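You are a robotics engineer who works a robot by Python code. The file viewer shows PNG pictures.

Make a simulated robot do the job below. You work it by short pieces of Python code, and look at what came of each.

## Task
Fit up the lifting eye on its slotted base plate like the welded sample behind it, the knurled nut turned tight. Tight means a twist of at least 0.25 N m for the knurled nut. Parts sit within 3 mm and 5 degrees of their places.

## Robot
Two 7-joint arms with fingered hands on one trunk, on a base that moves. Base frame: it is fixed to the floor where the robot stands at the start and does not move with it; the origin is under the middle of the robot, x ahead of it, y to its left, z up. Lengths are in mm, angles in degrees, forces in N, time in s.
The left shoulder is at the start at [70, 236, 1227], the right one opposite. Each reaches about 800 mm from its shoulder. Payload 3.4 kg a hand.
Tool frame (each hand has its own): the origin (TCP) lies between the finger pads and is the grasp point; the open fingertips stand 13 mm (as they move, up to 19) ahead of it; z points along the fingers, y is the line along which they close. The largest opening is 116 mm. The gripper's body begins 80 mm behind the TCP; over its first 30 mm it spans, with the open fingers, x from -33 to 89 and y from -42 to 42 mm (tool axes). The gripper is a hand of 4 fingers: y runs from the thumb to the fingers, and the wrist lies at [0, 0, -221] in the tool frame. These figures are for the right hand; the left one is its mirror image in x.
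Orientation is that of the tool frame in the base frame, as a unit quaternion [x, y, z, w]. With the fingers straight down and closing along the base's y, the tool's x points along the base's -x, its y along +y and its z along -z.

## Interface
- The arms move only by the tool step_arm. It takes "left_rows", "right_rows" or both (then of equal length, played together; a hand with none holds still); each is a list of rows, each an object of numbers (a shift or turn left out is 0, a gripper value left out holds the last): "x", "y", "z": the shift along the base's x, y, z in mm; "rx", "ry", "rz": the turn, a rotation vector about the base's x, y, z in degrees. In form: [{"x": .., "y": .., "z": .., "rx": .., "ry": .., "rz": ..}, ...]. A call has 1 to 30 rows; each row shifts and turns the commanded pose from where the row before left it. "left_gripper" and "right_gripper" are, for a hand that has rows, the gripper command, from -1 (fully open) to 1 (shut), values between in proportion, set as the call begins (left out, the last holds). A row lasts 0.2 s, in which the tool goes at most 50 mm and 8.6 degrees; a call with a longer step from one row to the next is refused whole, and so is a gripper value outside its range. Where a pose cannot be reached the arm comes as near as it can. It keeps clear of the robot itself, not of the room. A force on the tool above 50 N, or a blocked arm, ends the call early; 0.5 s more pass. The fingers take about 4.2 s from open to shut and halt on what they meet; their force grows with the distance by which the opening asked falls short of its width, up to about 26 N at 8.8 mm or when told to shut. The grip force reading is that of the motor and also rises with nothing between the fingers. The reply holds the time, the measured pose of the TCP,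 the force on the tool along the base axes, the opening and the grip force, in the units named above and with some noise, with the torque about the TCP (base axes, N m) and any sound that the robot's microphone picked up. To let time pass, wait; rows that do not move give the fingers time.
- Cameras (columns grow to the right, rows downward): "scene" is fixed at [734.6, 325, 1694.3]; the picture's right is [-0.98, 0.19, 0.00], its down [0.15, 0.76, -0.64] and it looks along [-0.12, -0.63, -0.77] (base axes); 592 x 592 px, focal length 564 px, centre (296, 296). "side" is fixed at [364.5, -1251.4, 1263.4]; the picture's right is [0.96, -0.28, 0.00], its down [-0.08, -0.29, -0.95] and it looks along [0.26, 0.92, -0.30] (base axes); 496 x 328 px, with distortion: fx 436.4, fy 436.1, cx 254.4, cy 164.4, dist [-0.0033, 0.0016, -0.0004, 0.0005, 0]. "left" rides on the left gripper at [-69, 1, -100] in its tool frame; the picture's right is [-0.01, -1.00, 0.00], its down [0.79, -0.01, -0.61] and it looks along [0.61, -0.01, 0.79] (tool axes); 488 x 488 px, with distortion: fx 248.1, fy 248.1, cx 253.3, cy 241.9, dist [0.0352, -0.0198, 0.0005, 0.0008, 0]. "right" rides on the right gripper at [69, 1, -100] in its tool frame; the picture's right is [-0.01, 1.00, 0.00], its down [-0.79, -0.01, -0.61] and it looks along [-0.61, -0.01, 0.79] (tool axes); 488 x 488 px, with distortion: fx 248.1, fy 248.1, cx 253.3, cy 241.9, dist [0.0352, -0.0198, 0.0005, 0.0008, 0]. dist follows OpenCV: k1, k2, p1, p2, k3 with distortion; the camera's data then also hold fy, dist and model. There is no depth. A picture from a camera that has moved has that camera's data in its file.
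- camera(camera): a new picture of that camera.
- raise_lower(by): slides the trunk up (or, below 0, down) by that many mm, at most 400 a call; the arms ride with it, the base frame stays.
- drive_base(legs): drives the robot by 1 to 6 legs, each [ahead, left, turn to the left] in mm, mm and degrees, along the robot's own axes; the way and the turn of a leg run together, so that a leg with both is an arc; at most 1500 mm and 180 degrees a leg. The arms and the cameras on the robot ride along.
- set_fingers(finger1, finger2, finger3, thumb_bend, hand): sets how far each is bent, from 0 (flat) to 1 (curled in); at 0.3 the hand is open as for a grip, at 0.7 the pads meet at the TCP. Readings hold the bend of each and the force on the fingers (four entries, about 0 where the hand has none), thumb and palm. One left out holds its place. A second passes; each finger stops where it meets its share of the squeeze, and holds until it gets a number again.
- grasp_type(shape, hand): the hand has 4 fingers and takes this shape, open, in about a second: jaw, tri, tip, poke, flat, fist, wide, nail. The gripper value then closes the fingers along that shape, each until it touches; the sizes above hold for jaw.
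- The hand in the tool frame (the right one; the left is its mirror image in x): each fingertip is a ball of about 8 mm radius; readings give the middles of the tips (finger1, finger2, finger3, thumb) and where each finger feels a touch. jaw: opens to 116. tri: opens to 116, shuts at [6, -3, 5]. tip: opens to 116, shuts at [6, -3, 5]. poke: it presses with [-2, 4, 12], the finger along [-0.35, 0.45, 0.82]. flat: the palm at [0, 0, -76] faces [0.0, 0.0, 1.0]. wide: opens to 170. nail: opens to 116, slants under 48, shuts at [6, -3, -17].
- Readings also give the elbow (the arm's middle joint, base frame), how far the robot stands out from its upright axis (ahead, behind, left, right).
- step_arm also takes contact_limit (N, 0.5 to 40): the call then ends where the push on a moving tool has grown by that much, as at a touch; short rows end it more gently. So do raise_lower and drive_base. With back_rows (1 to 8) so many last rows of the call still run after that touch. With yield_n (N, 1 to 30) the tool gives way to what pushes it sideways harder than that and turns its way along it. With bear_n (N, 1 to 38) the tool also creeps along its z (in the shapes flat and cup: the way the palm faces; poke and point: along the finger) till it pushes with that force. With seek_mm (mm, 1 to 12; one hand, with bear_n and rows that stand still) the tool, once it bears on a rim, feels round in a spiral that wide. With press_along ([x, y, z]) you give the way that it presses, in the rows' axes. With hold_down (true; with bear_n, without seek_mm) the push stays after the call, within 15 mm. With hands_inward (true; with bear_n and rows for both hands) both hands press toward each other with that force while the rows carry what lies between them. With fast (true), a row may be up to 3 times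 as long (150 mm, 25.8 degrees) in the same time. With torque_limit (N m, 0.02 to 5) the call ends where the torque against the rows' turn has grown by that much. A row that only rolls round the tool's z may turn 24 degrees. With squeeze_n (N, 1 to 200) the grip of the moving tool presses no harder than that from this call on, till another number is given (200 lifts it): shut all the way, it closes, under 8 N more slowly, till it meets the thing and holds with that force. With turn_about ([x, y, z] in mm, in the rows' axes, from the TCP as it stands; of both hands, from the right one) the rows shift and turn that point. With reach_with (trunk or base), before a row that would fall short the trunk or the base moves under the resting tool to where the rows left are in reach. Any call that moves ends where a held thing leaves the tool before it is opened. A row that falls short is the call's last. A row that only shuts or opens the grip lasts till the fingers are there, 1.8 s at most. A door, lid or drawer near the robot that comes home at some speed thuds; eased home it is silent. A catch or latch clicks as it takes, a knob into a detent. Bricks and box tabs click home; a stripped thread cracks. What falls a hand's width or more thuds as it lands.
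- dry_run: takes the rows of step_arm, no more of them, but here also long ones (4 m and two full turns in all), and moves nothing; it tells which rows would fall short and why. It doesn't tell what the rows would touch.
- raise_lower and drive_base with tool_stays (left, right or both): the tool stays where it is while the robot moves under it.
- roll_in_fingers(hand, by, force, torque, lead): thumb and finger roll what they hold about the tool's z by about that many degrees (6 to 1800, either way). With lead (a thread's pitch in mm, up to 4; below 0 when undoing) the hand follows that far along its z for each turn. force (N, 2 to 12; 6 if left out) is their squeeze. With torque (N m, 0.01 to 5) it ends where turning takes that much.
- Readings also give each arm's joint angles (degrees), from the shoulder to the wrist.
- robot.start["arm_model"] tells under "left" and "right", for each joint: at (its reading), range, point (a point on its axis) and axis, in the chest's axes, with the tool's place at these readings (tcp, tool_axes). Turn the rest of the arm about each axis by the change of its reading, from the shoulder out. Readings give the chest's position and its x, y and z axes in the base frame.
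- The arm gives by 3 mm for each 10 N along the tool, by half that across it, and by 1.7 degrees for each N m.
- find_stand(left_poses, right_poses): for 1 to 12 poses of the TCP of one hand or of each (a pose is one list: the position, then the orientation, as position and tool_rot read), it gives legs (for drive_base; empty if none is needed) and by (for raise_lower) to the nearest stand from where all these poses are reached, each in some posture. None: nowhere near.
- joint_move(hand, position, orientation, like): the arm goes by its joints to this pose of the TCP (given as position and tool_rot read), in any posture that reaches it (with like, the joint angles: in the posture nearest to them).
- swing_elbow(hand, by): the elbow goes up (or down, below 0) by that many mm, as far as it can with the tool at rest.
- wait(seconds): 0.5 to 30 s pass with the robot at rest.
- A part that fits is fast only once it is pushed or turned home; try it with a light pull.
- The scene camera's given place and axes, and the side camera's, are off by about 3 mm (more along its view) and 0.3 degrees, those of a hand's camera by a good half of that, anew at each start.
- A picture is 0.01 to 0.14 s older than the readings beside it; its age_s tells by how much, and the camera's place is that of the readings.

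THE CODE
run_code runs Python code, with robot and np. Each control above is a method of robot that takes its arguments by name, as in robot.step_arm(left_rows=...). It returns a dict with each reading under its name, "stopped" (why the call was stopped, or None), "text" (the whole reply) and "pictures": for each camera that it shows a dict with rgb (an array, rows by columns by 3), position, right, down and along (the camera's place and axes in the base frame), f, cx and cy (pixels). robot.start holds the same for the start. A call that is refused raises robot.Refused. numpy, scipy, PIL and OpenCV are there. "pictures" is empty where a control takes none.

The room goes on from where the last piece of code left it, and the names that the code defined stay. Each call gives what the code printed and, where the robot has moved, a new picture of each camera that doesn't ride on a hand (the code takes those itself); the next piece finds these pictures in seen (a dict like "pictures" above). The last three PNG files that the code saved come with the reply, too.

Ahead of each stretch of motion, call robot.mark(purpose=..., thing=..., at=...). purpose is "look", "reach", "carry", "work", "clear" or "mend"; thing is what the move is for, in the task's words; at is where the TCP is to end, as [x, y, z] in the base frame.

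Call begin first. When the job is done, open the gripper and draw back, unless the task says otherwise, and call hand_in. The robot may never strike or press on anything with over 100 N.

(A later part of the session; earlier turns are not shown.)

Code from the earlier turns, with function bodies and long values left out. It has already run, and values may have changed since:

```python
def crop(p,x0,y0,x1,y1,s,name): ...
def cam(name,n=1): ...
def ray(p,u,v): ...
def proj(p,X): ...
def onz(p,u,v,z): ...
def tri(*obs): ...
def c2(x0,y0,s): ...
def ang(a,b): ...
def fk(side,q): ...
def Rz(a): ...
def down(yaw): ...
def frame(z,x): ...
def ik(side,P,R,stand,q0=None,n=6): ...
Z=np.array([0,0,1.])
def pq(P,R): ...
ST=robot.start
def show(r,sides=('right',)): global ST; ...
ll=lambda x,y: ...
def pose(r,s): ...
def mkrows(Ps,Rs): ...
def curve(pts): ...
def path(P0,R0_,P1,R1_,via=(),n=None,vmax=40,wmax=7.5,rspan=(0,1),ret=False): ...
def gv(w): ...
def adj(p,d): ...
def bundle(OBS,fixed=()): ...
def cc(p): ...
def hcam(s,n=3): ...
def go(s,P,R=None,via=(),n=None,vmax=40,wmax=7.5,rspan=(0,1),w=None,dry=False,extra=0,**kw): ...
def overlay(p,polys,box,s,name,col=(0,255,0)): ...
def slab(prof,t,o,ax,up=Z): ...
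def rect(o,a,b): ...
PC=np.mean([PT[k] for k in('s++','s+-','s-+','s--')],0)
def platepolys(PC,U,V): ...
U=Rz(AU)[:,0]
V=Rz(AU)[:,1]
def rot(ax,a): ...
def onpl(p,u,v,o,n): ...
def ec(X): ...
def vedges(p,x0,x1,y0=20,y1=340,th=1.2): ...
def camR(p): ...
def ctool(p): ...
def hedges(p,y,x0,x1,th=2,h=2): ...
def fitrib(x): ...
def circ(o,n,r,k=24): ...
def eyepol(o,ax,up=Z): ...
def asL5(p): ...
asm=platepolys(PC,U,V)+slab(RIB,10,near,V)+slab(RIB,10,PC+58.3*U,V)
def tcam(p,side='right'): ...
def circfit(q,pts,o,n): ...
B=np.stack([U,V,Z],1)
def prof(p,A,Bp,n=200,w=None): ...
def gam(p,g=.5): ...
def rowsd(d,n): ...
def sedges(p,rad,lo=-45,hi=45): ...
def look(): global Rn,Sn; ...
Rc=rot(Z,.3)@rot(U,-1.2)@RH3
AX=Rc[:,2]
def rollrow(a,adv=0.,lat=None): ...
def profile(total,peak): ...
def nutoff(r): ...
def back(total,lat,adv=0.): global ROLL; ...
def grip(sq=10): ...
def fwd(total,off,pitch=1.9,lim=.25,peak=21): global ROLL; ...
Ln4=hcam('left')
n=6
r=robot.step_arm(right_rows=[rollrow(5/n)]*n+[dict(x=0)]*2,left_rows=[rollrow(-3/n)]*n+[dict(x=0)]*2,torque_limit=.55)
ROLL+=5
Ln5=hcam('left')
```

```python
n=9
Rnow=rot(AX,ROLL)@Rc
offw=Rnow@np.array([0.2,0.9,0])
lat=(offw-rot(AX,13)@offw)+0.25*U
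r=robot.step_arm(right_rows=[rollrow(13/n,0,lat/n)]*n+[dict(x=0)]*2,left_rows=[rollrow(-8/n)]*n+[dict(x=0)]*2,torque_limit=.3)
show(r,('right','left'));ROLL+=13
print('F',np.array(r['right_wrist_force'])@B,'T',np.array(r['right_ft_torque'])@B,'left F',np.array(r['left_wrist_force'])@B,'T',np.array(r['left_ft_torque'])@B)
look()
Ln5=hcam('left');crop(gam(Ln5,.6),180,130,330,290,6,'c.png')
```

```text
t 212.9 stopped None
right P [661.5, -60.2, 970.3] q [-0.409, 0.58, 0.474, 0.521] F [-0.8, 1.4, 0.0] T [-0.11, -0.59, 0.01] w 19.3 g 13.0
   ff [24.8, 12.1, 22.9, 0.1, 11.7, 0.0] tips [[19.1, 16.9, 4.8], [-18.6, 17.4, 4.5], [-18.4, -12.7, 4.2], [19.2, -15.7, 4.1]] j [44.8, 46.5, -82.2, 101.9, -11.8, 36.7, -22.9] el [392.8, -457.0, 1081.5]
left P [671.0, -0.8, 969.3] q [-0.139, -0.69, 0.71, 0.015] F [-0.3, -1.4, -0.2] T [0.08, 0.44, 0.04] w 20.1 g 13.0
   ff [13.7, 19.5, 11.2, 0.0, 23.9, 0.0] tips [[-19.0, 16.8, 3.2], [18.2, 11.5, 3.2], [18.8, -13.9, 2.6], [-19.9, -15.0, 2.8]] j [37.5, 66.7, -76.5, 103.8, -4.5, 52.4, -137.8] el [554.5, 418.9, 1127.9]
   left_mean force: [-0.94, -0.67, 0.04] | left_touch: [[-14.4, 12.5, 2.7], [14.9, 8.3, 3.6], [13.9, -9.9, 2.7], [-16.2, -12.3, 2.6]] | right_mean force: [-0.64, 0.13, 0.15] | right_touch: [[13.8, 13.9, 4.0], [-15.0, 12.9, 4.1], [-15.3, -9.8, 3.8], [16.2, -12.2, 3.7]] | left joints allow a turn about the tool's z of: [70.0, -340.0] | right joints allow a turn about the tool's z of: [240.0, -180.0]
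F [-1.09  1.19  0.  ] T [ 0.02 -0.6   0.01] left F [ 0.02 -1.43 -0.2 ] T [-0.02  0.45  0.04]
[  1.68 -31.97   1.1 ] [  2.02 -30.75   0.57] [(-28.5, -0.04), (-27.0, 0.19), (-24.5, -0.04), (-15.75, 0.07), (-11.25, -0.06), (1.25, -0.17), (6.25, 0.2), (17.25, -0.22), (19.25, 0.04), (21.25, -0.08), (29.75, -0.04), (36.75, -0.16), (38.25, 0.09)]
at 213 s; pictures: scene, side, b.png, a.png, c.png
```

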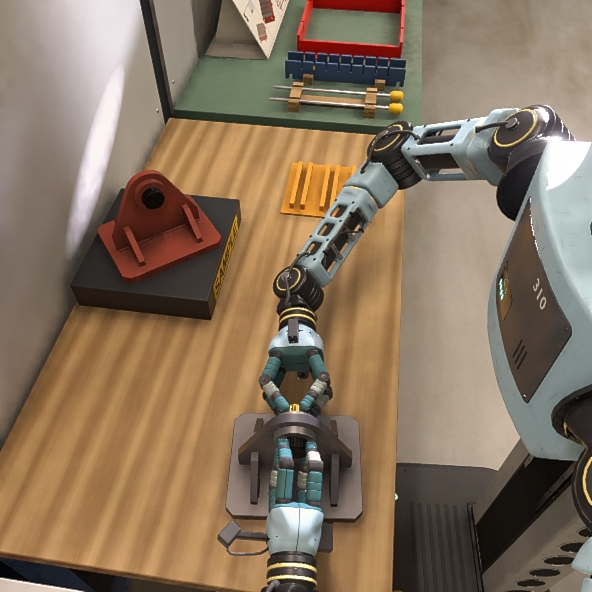

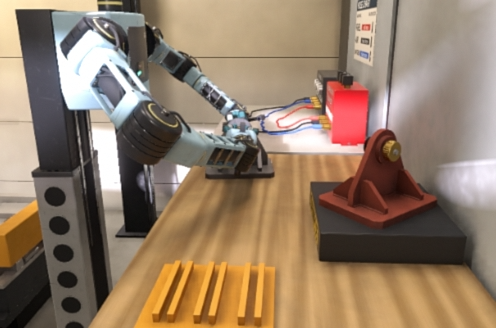

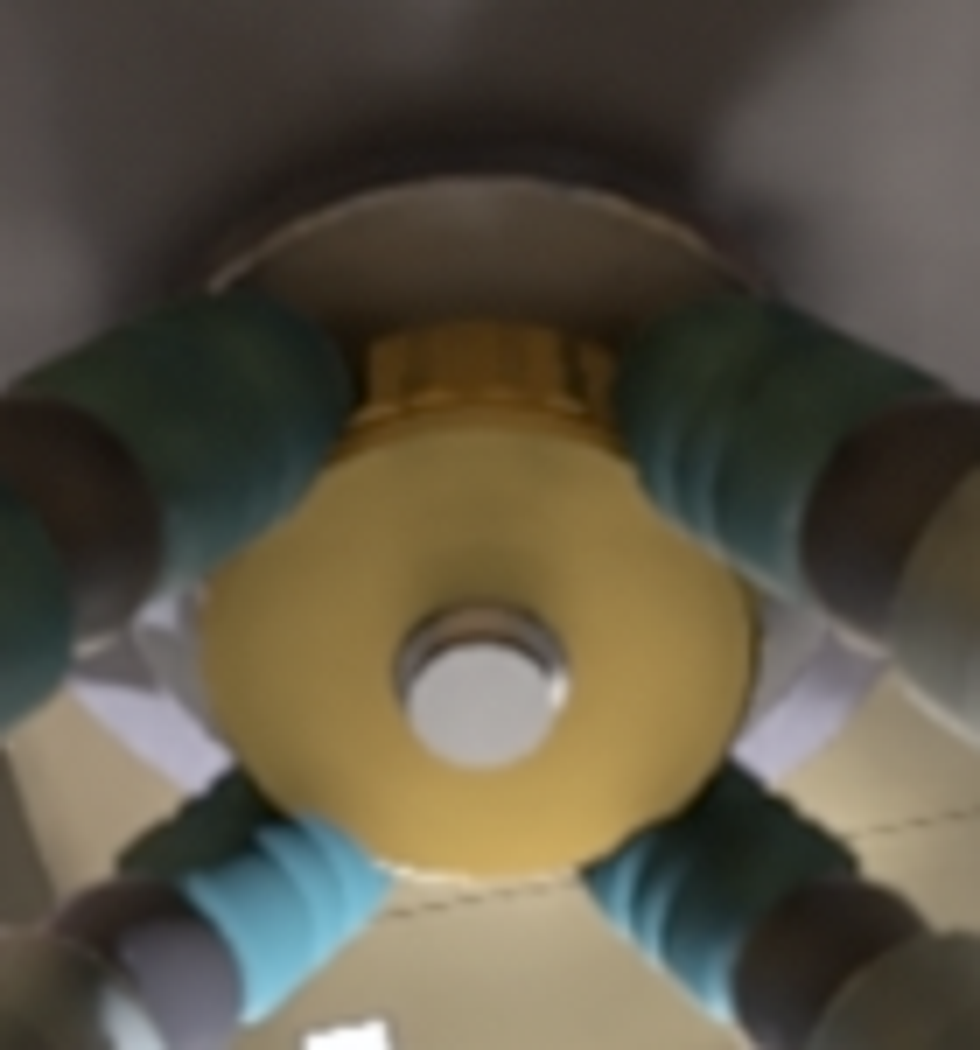

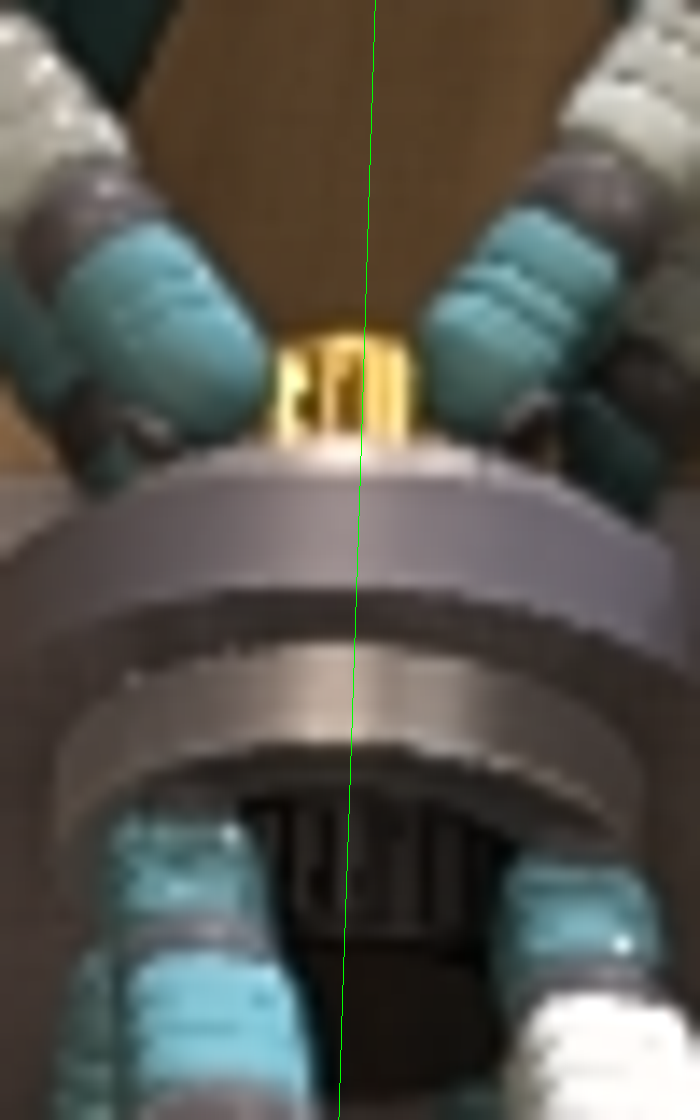

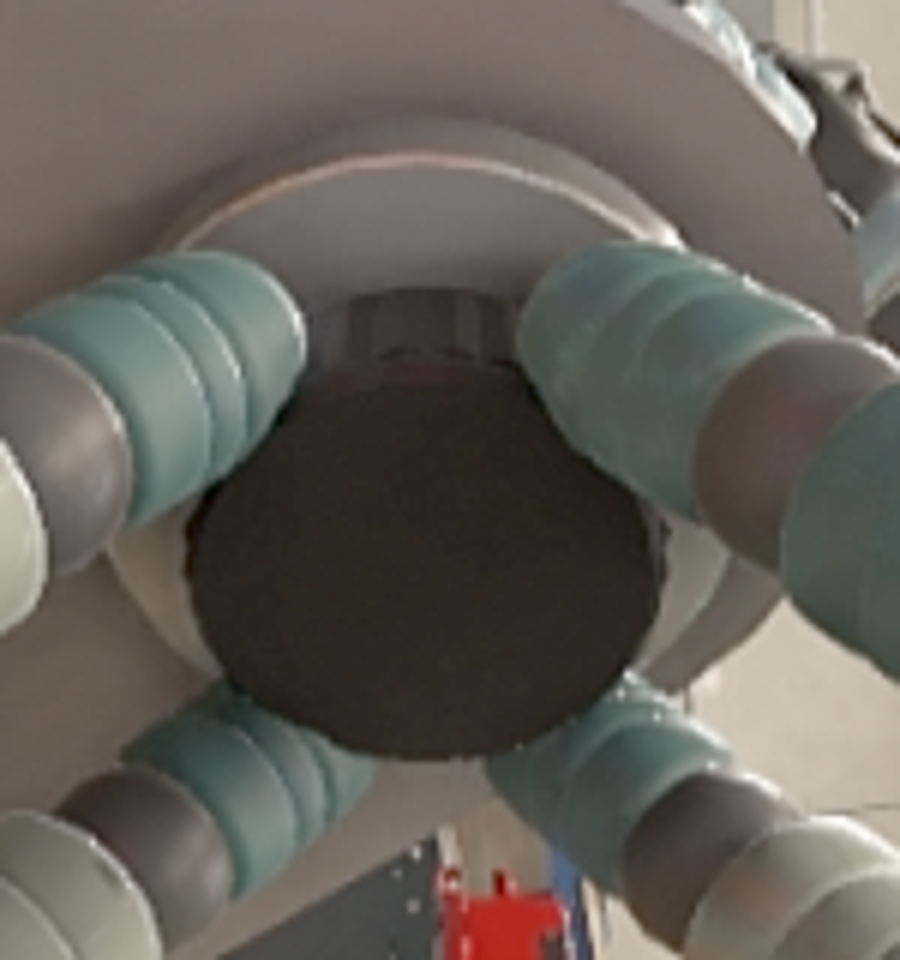

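```python
PR=pose(ST,'right')[0];PL=pose(ST,'left')[0]
s=np.array([3,8,14,20,24,24,18,9.]);zz=np.array([0,0,1,4,8,10,8,4.])
mk=lambda sg:[dict(x=float(sg*a*V[0]),y=float(sg*a*V[1]),z=float(b)) for a,b in zip(s,zz)]
rr=[dict(x=0)]*6+mk(-1);lr=[dict(x=0)]*6+mk(1)
print(robot.dry_run(right_rows=rr,left_rows=lr)['text'][:600])
robot.mark(purpose="clear",thing="knurled nut",at=(PR-s.sum()*V+zz.sum()*Z).round(1).tolist())
r=robot.step_arm(right_rows=[dict(x=0)],left_rows=[dict(x=0)],right_gripper=gv(38),left_gripper=gv(36));show(r,('right','left'))
if r['right_gripper_width']>30 and r['left_gripper_width']>28 and not r['stopped']:
    r=robot.step_arm(right_rows=mk(-1),left_rows=mk(1));show(r,('right','left'))
Rn=hcam('right');Ln=hcam('left');Sn=hcam('scene',8)
print(sedges(Sn,28))
overlay(Sn,list(asm)+list(eyepol(PC,U)),(215,385,375,535),7,'a.png')
crop(gam(Rn,.6),0,0,488,488,2,'b.png');crop(gam(Ln,.6),0,0,488,488,2,'c.png')
```

```text
every row is in reach
left fingertips at the last pose, as now bent (base frame): [[720.0, 109.0, 991.0], [682.0, 117.0, 989.0], [678.0, 118.0, 1014.0], [715.0, 110.0, 1023.0]]
right fingertips at the last pose, as now bent (base frame): [[616.0, -170.0, 990.0], [622.0, -171.0, 1028.0], [651.0, -177.0, 1023.0], [648.0, -177.0, 985.0]]
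t 214.3 stopped None
right P [661.8, -60.3, 971.5] q [-0.403, 0.585, 0.477, 0.518] F [0.6, -0.2, 1.4] T [-0.05, 0.0, 0.0] w 39.9 g 0.0
   ff [0.0, 0.0, 0.1, 0.0, 0.0, 0.0] tips [[18.6, 27.2, 3.4], [-18.8, 26.8, 4.6], [-18.7, -26.0, 3.4], [19.1, -27.0, 4.2]] j [45.1, 46.5, -82.4, 101.9, -11.5, 36.7, -22.0] el [389.9, -458.7, 1083.9]
left P [672.2, -1.4, 970.1] q [-0.144, -0.689, 0.711, 0.011] F [0.3, 0.3, -0.4] T [0.01, 0.01, -0.03] w 36.5 g 0.0
   ff [0.0, 0.0, 0.1, 0.1, 0.0, 0.0] tips [[-19.0, 25.8, 5.3], [18.4, 25.7, 4.5], [18.7, -26.0, 5.2], [-17.7, -25.6, 5.4]] j [37.4, 66.7, -76.3, 103.7, -4.6, 52.5, -138.5] el [558.6, 419.4, 1127.7]
   left_mean force: [-0.37, 0.03, -0.72] | right_mean force: [-0.51, -0.52, -0.97] | left joints allow a turn about the tool's z of: [70.0, -340.0] | right joints allow a turn about the tool's z of: [240.0, -180.0]
t 217.4 stopped None
right P [633.9, -177.4, 1004.6] q [-0.403, 0.585, 0.477, 0.518] F [0.7, -0.8, -0.5] T [-0.01, 0.02, -0.02] w 40.1 g 0.0
   ff [0.0, 0.1, 0.0, 0.0, 0.0, 0.0] tips [[18.6, 27.2, 3.4], [-18.8, 26.8, 4.6], [-18.7, -26.0, 3.4], [19.1, -27.0, 4.2]] j [44.8, 65.8, -77.4, 106.1, -8.5, 52.0, -20.2] el [329.0, -502.7, 1135.2]
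left P [697.0, 116.9, 1004.2] q [-0.144, -0.689, 0.711, 0.011] F [-0.6, -0.2, -0.1] T [0.02, 0.0, -0.03] w 36.0 g 0.1
   ff [0.1, 0.0, 0.0, 0.1, 0.0, 0.0] tips [[-19.0, 25.8, 5.3], [18.4, 25.7, 4.5], [18.7, -26.0, 5.2], [-17.7, -25.6, 5.4]] j [36.1, 80.9, -71.9, 98.6, -1.2, 71.5, -136.8] el [523.7, 455.6, 1177.0]
   left joints allow a turn about the tool's z of: [30.0, -310.0] | right joints allow a turn about the tool's z of: [220.0, -190.0]
[(-26.75, 0.08), (-24.5, -0.05), (-15.75, 0.08), (-12.25, -0.07), (1.0, -0.12), (6.25, 0.2), (17.25, -0.21), (19.0, 0.05), (21.25, -0.1), (33.5, 0.05), (35.5, -0.11)]
at 217 s; pictures: scene, side, a.png, b.png, c.png
```

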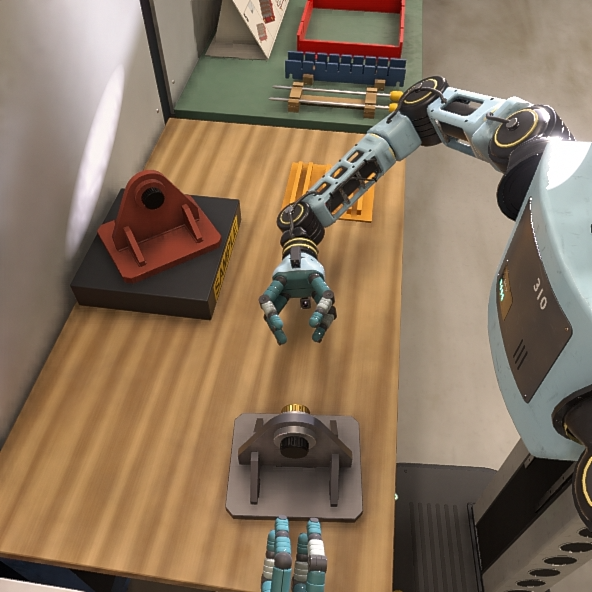

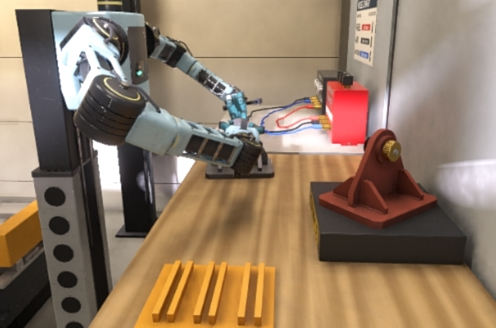

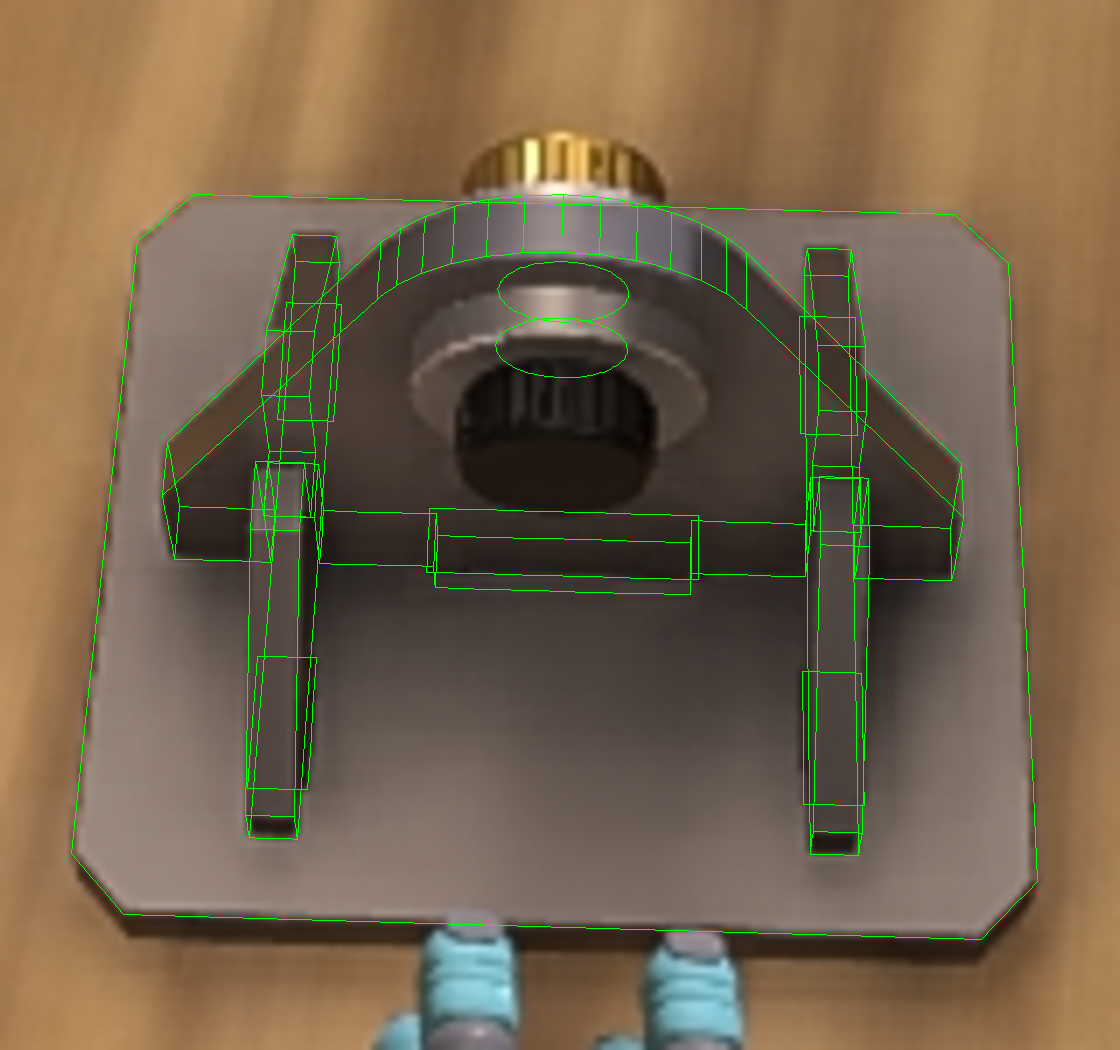

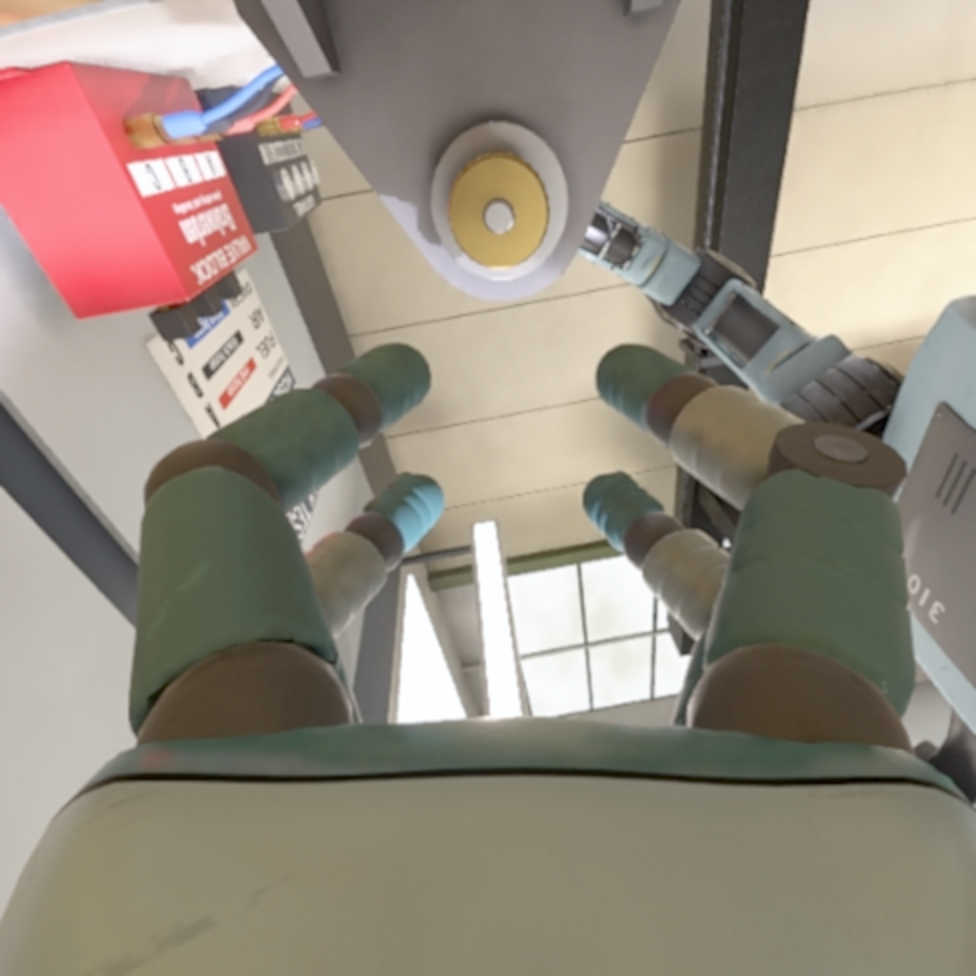

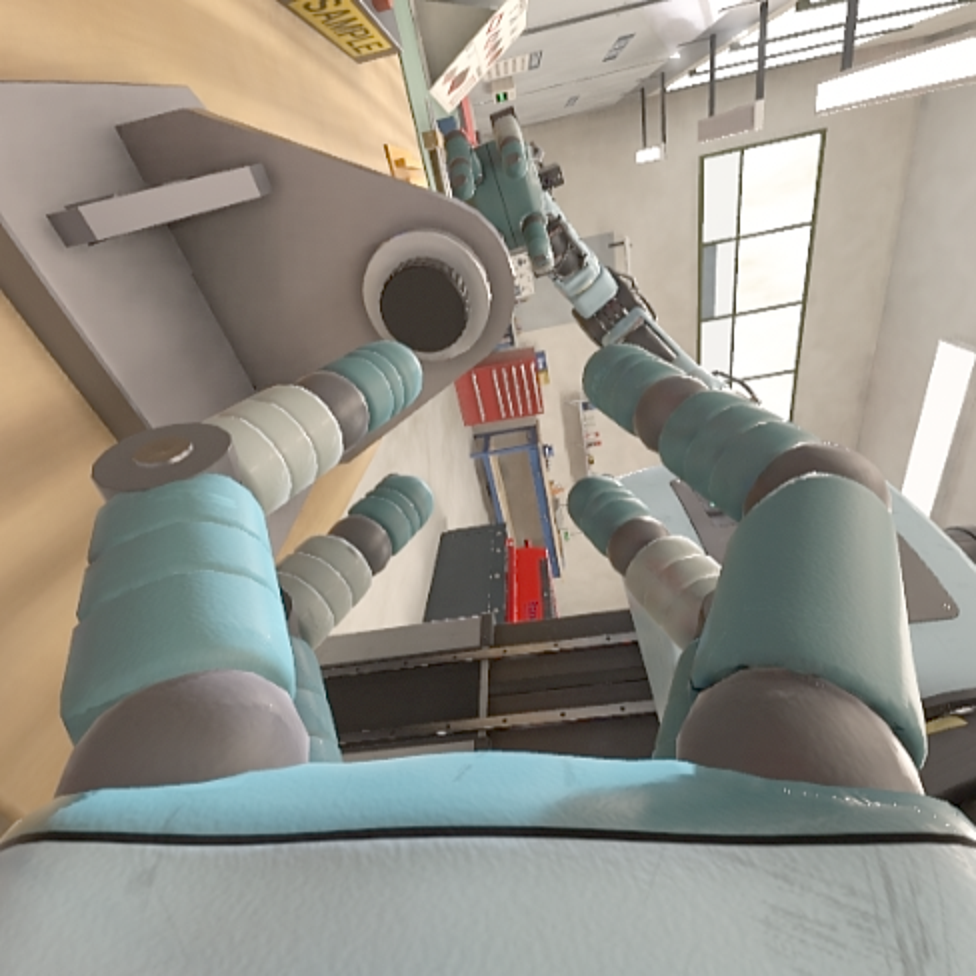

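```python
from PIL import Image
s0=robot.start['pictures']['scene']['rgb'];s1=np.asarray(Sn['rgb']).astype(np.uint8)
Image.fromarray(np.hstack([s0,s1])).save('a.png')
g=lambda a,p:(255*(np.asarray(a)/255.)**p).astype(np.uint8)
A=Image.fromarray(g(s1,.7)).crop((85,155,235,305)).resize((750,750),Image.BICUBIC);Bq=Image.fromarray(g(s1,.7)).crop((220,385,370,535)).resize((750,750),Image.BICUBIC)
Image.fromarray(np.hstack([np.array(A),np.array(Bq)])).save('b.png')
A=Image.fromarray(g(Rn['rgb'],.8)).crop((170,10,330,170)).resize((720,720),Image.BICUBIC).rotate(180);Bq=Image.fromarray(g(Ln['rgb'],.7)).crop((0,10,270,280)).resize((720,720),Image.BICUBIC).rotate(90)
Image.fromarray(np.hstack([np.array(A),np.array(Bq)])).save('c.png')
```

```text
at 217 s; pictures: a.png, b.png, c.png
```

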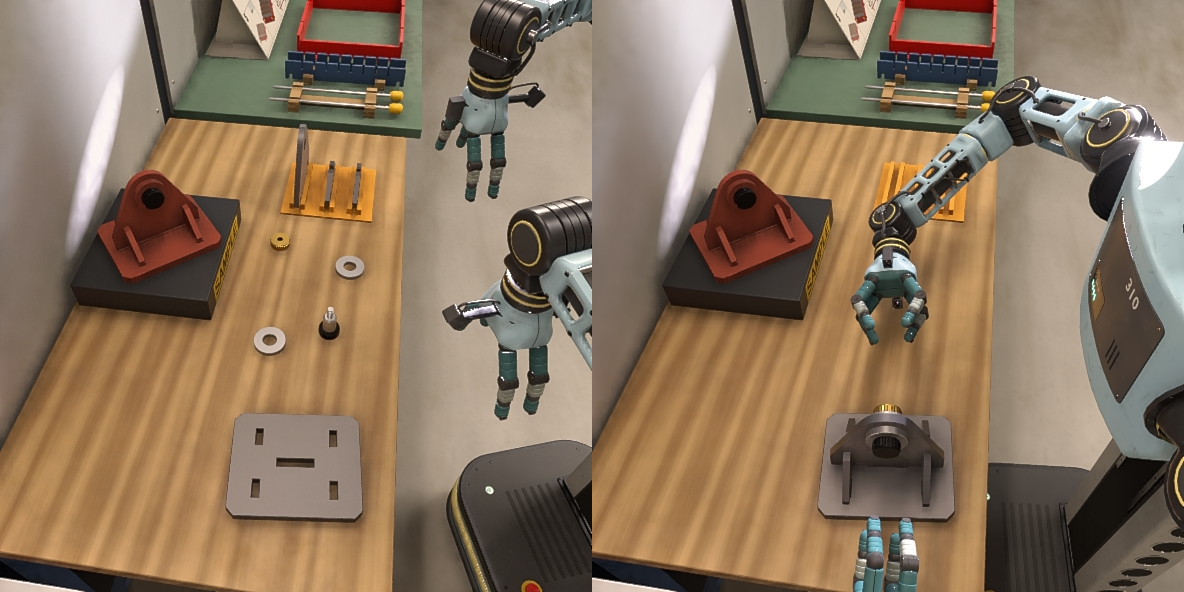

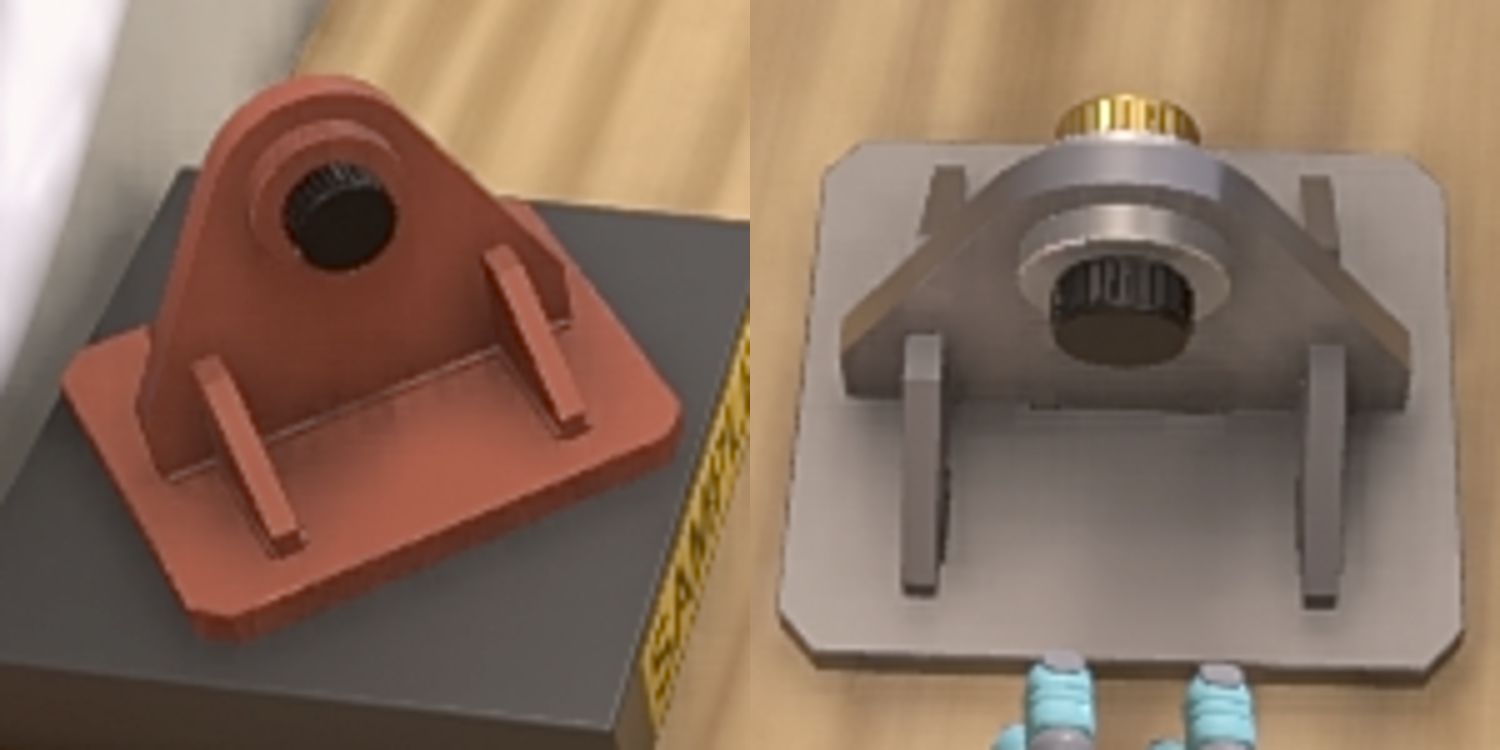

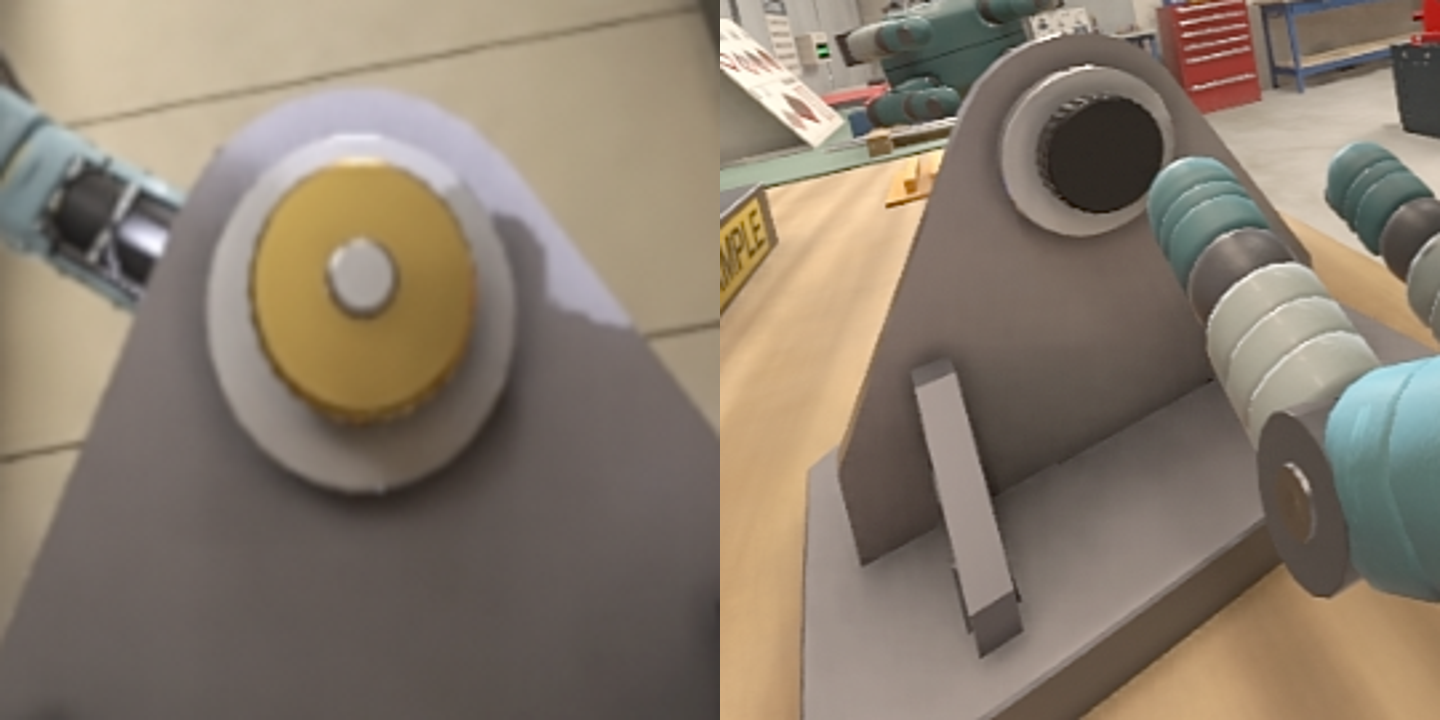

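Request:
hand_in()

```text
Handed in.
```

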